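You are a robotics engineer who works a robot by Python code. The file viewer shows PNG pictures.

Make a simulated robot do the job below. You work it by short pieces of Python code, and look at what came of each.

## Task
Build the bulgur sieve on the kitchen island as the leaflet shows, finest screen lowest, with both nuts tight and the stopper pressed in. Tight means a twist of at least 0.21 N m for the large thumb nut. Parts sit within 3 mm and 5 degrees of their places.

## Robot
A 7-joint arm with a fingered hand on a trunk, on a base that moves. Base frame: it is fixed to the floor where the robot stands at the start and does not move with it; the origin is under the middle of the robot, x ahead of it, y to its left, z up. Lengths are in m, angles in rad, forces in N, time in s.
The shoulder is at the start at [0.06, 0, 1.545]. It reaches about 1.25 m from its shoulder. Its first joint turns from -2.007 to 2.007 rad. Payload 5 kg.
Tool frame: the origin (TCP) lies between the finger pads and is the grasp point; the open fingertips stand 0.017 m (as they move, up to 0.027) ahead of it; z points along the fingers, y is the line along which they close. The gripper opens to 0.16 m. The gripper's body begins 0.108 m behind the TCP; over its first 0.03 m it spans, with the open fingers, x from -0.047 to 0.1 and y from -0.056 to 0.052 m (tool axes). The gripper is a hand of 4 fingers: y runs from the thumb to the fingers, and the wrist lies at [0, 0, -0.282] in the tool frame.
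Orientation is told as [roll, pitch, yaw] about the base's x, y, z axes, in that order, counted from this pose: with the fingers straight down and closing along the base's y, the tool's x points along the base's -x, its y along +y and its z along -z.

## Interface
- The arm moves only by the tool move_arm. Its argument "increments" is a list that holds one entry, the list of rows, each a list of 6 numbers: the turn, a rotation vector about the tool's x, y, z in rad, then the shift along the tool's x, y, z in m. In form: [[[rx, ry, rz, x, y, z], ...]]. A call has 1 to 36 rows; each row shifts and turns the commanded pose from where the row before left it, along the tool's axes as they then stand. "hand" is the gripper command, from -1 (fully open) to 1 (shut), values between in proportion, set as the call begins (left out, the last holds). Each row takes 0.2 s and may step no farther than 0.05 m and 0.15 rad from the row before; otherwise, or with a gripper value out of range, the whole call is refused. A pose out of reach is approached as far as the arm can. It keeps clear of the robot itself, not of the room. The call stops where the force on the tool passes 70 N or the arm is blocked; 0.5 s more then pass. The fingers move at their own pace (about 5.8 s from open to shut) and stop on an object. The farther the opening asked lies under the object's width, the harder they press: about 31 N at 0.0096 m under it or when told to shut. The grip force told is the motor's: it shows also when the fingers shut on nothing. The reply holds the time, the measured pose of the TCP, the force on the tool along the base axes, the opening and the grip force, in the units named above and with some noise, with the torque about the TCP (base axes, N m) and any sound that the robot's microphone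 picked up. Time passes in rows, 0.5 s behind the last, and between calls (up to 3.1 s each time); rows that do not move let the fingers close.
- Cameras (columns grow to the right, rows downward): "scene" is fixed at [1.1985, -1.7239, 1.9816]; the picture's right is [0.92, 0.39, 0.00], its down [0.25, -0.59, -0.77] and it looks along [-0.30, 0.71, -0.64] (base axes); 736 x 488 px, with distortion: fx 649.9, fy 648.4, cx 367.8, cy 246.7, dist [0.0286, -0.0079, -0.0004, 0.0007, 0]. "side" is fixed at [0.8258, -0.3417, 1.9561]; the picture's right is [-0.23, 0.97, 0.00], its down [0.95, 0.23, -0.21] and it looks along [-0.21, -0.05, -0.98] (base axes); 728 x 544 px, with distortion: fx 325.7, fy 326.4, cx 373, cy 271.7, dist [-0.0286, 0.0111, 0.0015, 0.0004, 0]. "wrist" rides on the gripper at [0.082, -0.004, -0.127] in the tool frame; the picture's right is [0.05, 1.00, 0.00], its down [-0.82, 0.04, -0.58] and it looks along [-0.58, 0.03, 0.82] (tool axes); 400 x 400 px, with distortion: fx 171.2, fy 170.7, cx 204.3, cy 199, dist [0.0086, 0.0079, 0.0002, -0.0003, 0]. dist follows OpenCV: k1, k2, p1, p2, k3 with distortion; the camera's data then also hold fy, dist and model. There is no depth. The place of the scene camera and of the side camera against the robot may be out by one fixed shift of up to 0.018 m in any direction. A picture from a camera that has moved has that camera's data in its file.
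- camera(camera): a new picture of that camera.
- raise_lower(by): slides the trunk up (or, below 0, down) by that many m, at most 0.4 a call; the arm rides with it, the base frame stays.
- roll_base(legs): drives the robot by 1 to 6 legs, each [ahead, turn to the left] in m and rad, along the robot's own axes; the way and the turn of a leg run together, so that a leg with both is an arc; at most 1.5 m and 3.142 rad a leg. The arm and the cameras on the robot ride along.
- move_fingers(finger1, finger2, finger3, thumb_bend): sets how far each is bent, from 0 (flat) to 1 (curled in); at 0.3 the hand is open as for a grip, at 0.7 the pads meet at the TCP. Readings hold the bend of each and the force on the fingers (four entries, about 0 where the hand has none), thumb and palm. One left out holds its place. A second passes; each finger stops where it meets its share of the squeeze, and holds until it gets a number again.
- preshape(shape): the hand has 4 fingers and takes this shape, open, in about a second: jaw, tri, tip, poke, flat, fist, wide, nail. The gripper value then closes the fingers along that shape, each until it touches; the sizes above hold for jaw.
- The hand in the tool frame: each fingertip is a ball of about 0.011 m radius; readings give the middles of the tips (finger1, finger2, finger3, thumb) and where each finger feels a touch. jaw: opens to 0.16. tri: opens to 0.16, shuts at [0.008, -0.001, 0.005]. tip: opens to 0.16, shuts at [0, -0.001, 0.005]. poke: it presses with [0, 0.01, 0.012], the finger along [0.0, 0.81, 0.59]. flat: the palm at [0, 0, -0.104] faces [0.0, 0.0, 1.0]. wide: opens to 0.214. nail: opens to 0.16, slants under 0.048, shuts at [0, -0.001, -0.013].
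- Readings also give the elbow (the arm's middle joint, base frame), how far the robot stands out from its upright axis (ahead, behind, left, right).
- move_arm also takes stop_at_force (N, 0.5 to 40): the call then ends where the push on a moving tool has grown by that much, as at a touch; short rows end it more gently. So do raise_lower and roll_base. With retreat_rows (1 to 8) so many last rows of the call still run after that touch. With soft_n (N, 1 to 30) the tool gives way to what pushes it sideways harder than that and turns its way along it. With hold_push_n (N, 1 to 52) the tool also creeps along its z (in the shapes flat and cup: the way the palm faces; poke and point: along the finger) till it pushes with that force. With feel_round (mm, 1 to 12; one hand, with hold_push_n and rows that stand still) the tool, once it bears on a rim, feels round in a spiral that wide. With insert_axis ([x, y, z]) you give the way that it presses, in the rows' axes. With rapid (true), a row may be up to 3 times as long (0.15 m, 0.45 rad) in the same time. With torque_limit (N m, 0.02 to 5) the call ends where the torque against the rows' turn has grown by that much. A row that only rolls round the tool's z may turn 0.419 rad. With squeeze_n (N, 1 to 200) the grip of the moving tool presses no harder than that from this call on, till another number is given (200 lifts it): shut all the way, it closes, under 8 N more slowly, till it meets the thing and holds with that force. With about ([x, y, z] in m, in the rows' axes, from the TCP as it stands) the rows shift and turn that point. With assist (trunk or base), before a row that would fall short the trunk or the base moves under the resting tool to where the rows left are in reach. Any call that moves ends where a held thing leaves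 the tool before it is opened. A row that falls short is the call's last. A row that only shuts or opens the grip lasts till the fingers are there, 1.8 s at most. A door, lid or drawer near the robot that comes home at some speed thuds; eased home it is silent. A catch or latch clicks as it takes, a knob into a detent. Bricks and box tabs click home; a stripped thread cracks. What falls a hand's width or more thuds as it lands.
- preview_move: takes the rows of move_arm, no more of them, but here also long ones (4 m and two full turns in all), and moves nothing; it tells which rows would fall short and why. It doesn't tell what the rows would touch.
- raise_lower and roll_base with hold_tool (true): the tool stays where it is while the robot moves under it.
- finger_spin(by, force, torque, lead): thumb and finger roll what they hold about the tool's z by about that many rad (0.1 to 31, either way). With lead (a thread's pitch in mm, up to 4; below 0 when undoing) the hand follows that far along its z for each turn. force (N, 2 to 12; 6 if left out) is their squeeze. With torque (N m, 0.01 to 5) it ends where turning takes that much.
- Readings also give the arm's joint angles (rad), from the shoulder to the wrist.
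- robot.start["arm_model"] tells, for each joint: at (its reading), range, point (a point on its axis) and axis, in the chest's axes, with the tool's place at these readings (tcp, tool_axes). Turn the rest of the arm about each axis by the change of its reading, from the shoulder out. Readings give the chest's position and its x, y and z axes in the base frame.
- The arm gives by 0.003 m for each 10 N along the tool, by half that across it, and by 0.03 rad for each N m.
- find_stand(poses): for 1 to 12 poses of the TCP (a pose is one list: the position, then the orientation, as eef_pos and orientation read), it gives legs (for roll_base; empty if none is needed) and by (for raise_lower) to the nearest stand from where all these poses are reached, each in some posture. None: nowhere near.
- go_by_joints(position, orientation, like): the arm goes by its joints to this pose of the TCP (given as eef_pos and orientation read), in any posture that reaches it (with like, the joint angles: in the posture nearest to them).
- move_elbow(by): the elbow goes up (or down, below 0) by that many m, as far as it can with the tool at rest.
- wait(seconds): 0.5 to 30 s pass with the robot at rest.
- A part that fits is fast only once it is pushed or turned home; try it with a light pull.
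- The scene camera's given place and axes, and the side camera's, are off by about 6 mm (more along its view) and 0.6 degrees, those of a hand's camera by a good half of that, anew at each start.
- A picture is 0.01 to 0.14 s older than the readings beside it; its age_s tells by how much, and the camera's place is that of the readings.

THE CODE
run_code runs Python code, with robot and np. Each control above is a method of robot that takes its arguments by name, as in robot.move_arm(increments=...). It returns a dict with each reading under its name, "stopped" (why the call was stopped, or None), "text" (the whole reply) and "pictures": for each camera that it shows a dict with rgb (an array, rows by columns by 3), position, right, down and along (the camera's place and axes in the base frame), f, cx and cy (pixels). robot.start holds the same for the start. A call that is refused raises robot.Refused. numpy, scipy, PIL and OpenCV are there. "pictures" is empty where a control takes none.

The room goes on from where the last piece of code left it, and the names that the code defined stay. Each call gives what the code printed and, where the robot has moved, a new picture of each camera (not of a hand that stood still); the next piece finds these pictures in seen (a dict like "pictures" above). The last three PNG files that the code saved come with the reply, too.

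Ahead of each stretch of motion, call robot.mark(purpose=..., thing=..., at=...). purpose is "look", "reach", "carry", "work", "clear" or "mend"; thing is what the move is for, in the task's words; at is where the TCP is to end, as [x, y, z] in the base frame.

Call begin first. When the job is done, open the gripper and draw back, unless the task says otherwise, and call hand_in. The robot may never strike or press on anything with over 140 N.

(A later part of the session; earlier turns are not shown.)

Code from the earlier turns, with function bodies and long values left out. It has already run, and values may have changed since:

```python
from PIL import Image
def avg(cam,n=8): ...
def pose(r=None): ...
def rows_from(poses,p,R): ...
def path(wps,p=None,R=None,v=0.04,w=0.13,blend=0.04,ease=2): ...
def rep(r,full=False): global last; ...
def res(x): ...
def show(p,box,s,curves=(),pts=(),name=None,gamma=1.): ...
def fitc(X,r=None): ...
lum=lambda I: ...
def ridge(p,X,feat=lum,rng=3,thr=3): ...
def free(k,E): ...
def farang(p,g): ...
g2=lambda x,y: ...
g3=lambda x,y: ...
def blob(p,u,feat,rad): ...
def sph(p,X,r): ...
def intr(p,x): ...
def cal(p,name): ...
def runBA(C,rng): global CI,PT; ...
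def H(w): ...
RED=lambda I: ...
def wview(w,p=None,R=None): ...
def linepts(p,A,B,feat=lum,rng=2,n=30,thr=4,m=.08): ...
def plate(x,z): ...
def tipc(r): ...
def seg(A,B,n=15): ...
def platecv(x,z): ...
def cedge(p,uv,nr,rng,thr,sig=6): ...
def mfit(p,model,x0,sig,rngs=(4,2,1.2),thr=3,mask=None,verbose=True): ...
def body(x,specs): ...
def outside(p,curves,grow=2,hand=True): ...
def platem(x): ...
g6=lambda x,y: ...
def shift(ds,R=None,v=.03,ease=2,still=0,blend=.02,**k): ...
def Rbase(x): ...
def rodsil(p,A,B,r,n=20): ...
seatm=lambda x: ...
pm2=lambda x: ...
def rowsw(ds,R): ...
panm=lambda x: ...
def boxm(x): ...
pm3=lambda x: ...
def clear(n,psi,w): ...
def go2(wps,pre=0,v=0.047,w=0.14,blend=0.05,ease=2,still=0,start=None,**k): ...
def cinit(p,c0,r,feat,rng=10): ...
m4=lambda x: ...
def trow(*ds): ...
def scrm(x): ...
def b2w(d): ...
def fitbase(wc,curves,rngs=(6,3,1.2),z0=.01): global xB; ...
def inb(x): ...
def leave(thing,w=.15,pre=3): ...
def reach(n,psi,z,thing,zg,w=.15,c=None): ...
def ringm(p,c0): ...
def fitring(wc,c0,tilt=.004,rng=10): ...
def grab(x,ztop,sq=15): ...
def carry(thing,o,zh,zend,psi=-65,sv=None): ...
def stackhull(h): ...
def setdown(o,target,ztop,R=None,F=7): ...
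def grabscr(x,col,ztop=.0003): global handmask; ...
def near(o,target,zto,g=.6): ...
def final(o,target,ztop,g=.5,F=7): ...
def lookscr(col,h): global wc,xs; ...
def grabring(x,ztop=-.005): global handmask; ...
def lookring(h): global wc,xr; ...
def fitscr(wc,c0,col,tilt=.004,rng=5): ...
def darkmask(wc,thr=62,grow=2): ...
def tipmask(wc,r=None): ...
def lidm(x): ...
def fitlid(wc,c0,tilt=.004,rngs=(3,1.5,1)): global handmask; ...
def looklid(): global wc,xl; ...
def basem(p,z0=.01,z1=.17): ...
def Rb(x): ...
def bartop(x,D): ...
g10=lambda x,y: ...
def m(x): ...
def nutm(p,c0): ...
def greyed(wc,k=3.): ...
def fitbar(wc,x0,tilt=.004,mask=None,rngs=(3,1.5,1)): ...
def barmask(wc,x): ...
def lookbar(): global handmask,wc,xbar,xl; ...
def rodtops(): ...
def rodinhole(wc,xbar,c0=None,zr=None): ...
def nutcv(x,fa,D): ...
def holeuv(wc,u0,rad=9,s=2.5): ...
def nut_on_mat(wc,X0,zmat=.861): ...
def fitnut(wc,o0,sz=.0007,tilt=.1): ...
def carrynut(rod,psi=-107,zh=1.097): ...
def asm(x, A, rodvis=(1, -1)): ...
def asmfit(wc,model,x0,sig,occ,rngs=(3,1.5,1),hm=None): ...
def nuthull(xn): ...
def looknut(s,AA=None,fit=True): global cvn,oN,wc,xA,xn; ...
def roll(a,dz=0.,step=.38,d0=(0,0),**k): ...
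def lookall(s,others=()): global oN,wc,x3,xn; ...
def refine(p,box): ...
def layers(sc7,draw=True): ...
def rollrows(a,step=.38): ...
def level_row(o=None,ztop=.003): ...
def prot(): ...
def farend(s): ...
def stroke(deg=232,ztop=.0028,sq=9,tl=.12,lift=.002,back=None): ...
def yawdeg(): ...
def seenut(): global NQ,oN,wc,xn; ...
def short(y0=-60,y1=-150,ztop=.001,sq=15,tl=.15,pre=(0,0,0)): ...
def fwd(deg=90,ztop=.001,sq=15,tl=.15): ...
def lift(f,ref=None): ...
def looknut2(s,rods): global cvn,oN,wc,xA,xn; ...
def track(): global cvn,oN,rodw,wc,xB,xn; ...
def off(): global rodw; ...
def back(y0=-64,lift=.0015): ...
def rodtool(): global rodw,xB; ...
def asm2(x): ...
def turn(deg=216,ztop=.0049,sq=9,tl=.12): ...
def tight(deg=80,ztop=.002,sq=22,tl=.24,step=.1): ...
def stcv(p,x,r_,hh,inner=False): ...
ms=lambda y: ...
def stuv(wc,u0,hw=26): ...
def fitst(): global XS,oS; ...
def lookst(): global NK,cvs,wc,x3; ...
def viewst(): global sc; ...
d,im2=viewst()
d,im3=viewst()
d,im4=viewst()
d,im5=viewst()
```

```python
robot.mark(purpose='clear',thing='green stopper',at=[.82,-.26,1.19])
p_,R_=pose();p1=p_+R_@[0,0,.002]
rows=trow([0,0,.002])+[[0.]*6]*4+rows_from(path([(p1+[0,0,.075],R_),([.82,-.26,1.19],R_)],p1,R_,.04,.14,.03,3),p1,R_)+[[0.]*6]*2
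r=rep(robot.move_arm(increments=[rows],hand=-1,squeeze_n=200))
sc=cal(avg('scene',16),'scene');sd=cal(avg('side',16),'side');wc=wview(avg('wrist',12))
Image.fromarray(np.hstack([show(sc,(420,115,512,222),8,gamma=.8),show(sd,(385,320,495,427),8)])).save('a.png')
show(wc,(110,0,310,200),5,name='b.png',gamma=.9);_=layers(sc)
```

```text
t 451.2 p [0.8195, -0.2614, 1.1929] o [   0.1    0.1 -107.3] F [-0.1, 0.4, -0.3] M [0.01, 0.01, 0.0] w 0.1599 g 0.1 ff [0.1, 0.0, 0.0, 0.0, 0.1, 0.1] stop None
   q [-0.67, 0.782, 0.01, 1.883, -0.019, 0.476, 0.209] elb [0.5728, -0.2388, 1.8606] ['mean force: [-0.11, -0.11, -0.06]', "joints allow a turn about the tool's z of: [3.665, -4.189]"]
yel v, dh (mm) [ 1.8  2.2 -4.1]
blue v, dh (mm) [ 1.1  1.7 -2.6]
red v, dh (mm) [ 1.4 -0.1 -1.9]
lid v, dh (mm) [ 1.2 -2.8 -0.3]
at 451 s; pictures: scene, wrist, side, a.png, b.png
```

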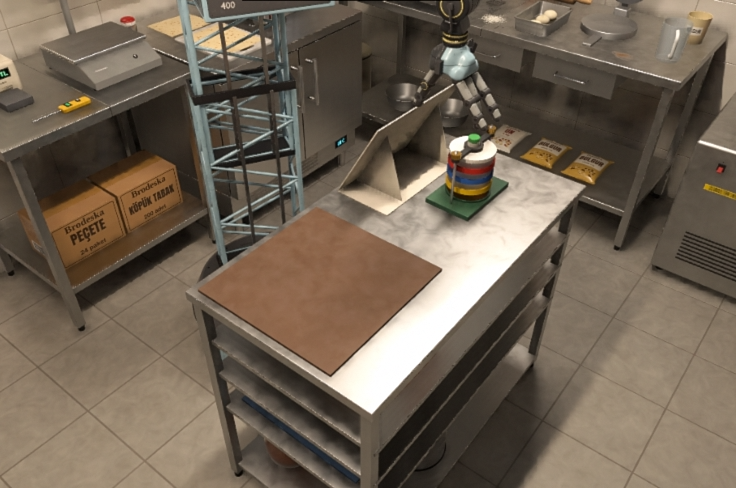

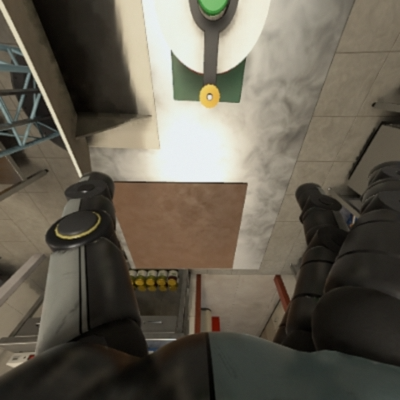

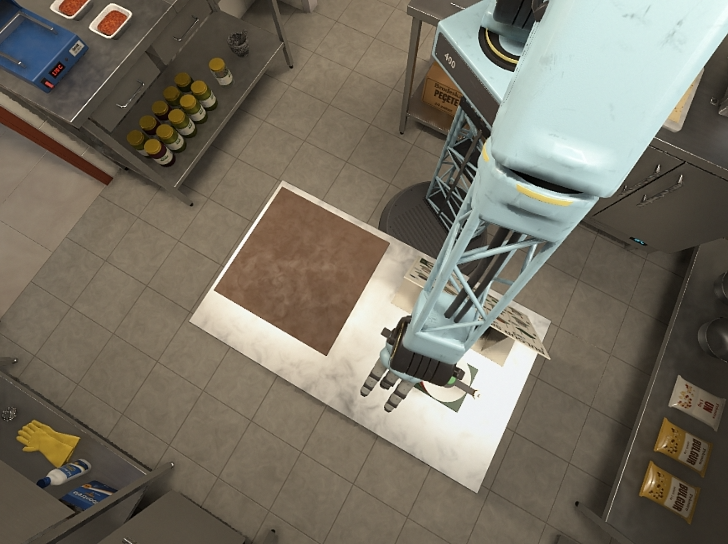

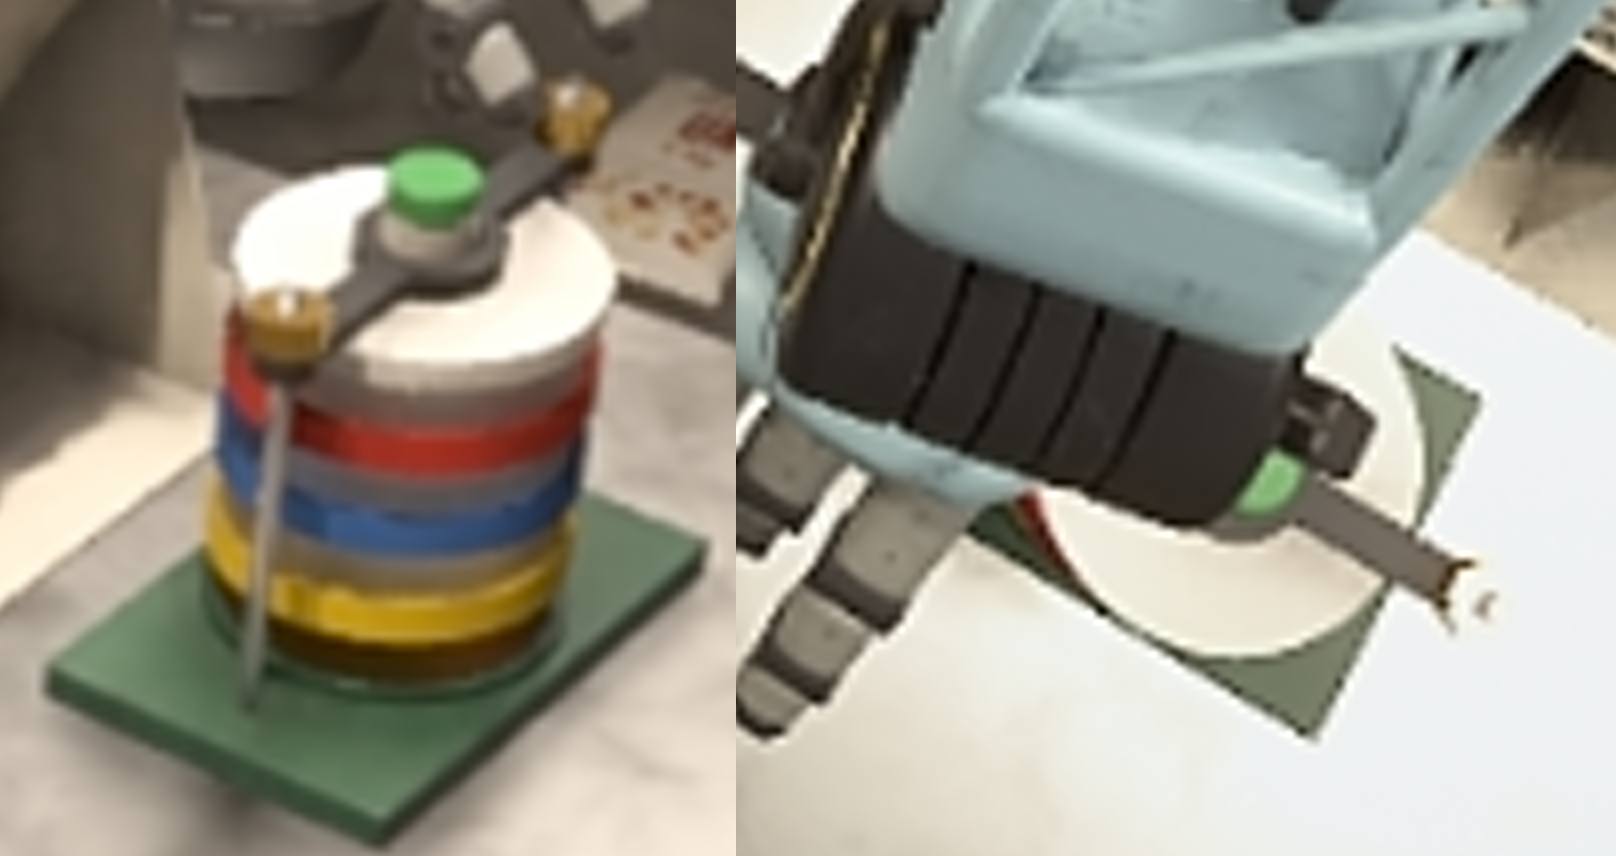

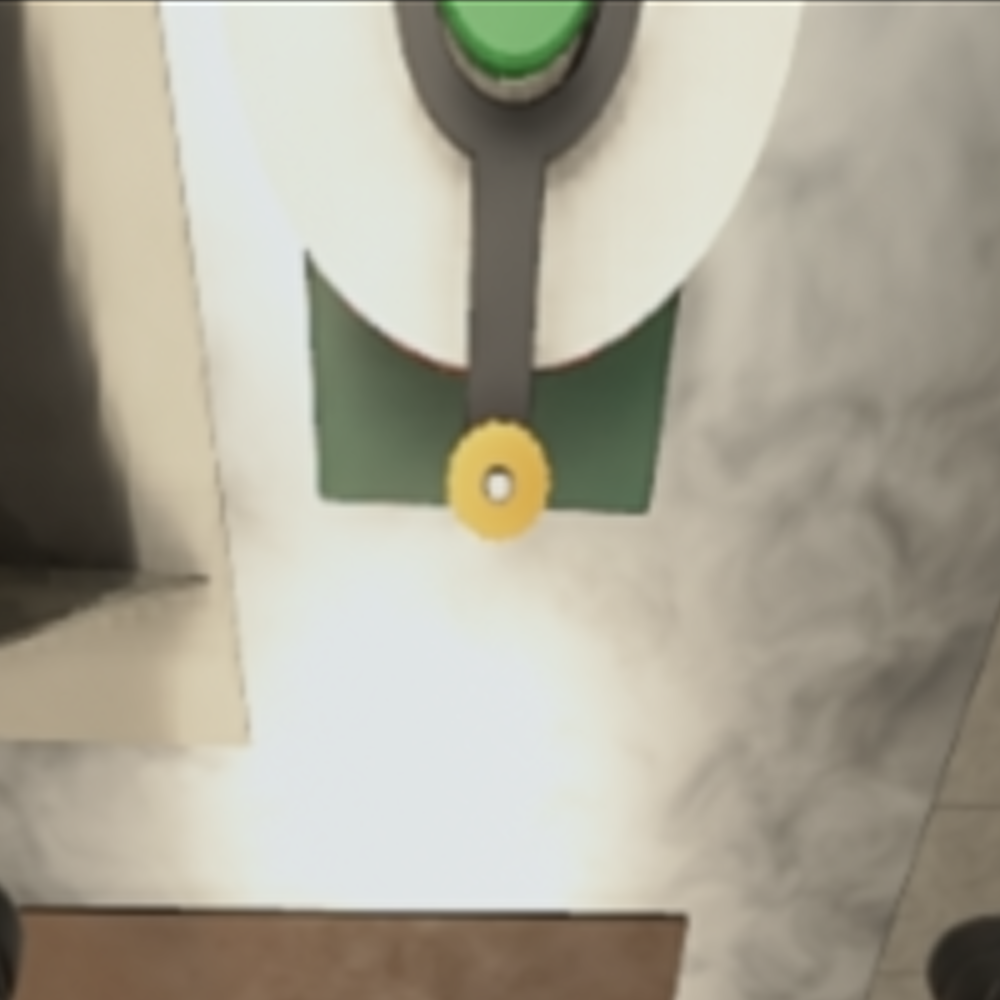

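Request:
hand_in()

```text
Handed in.
```

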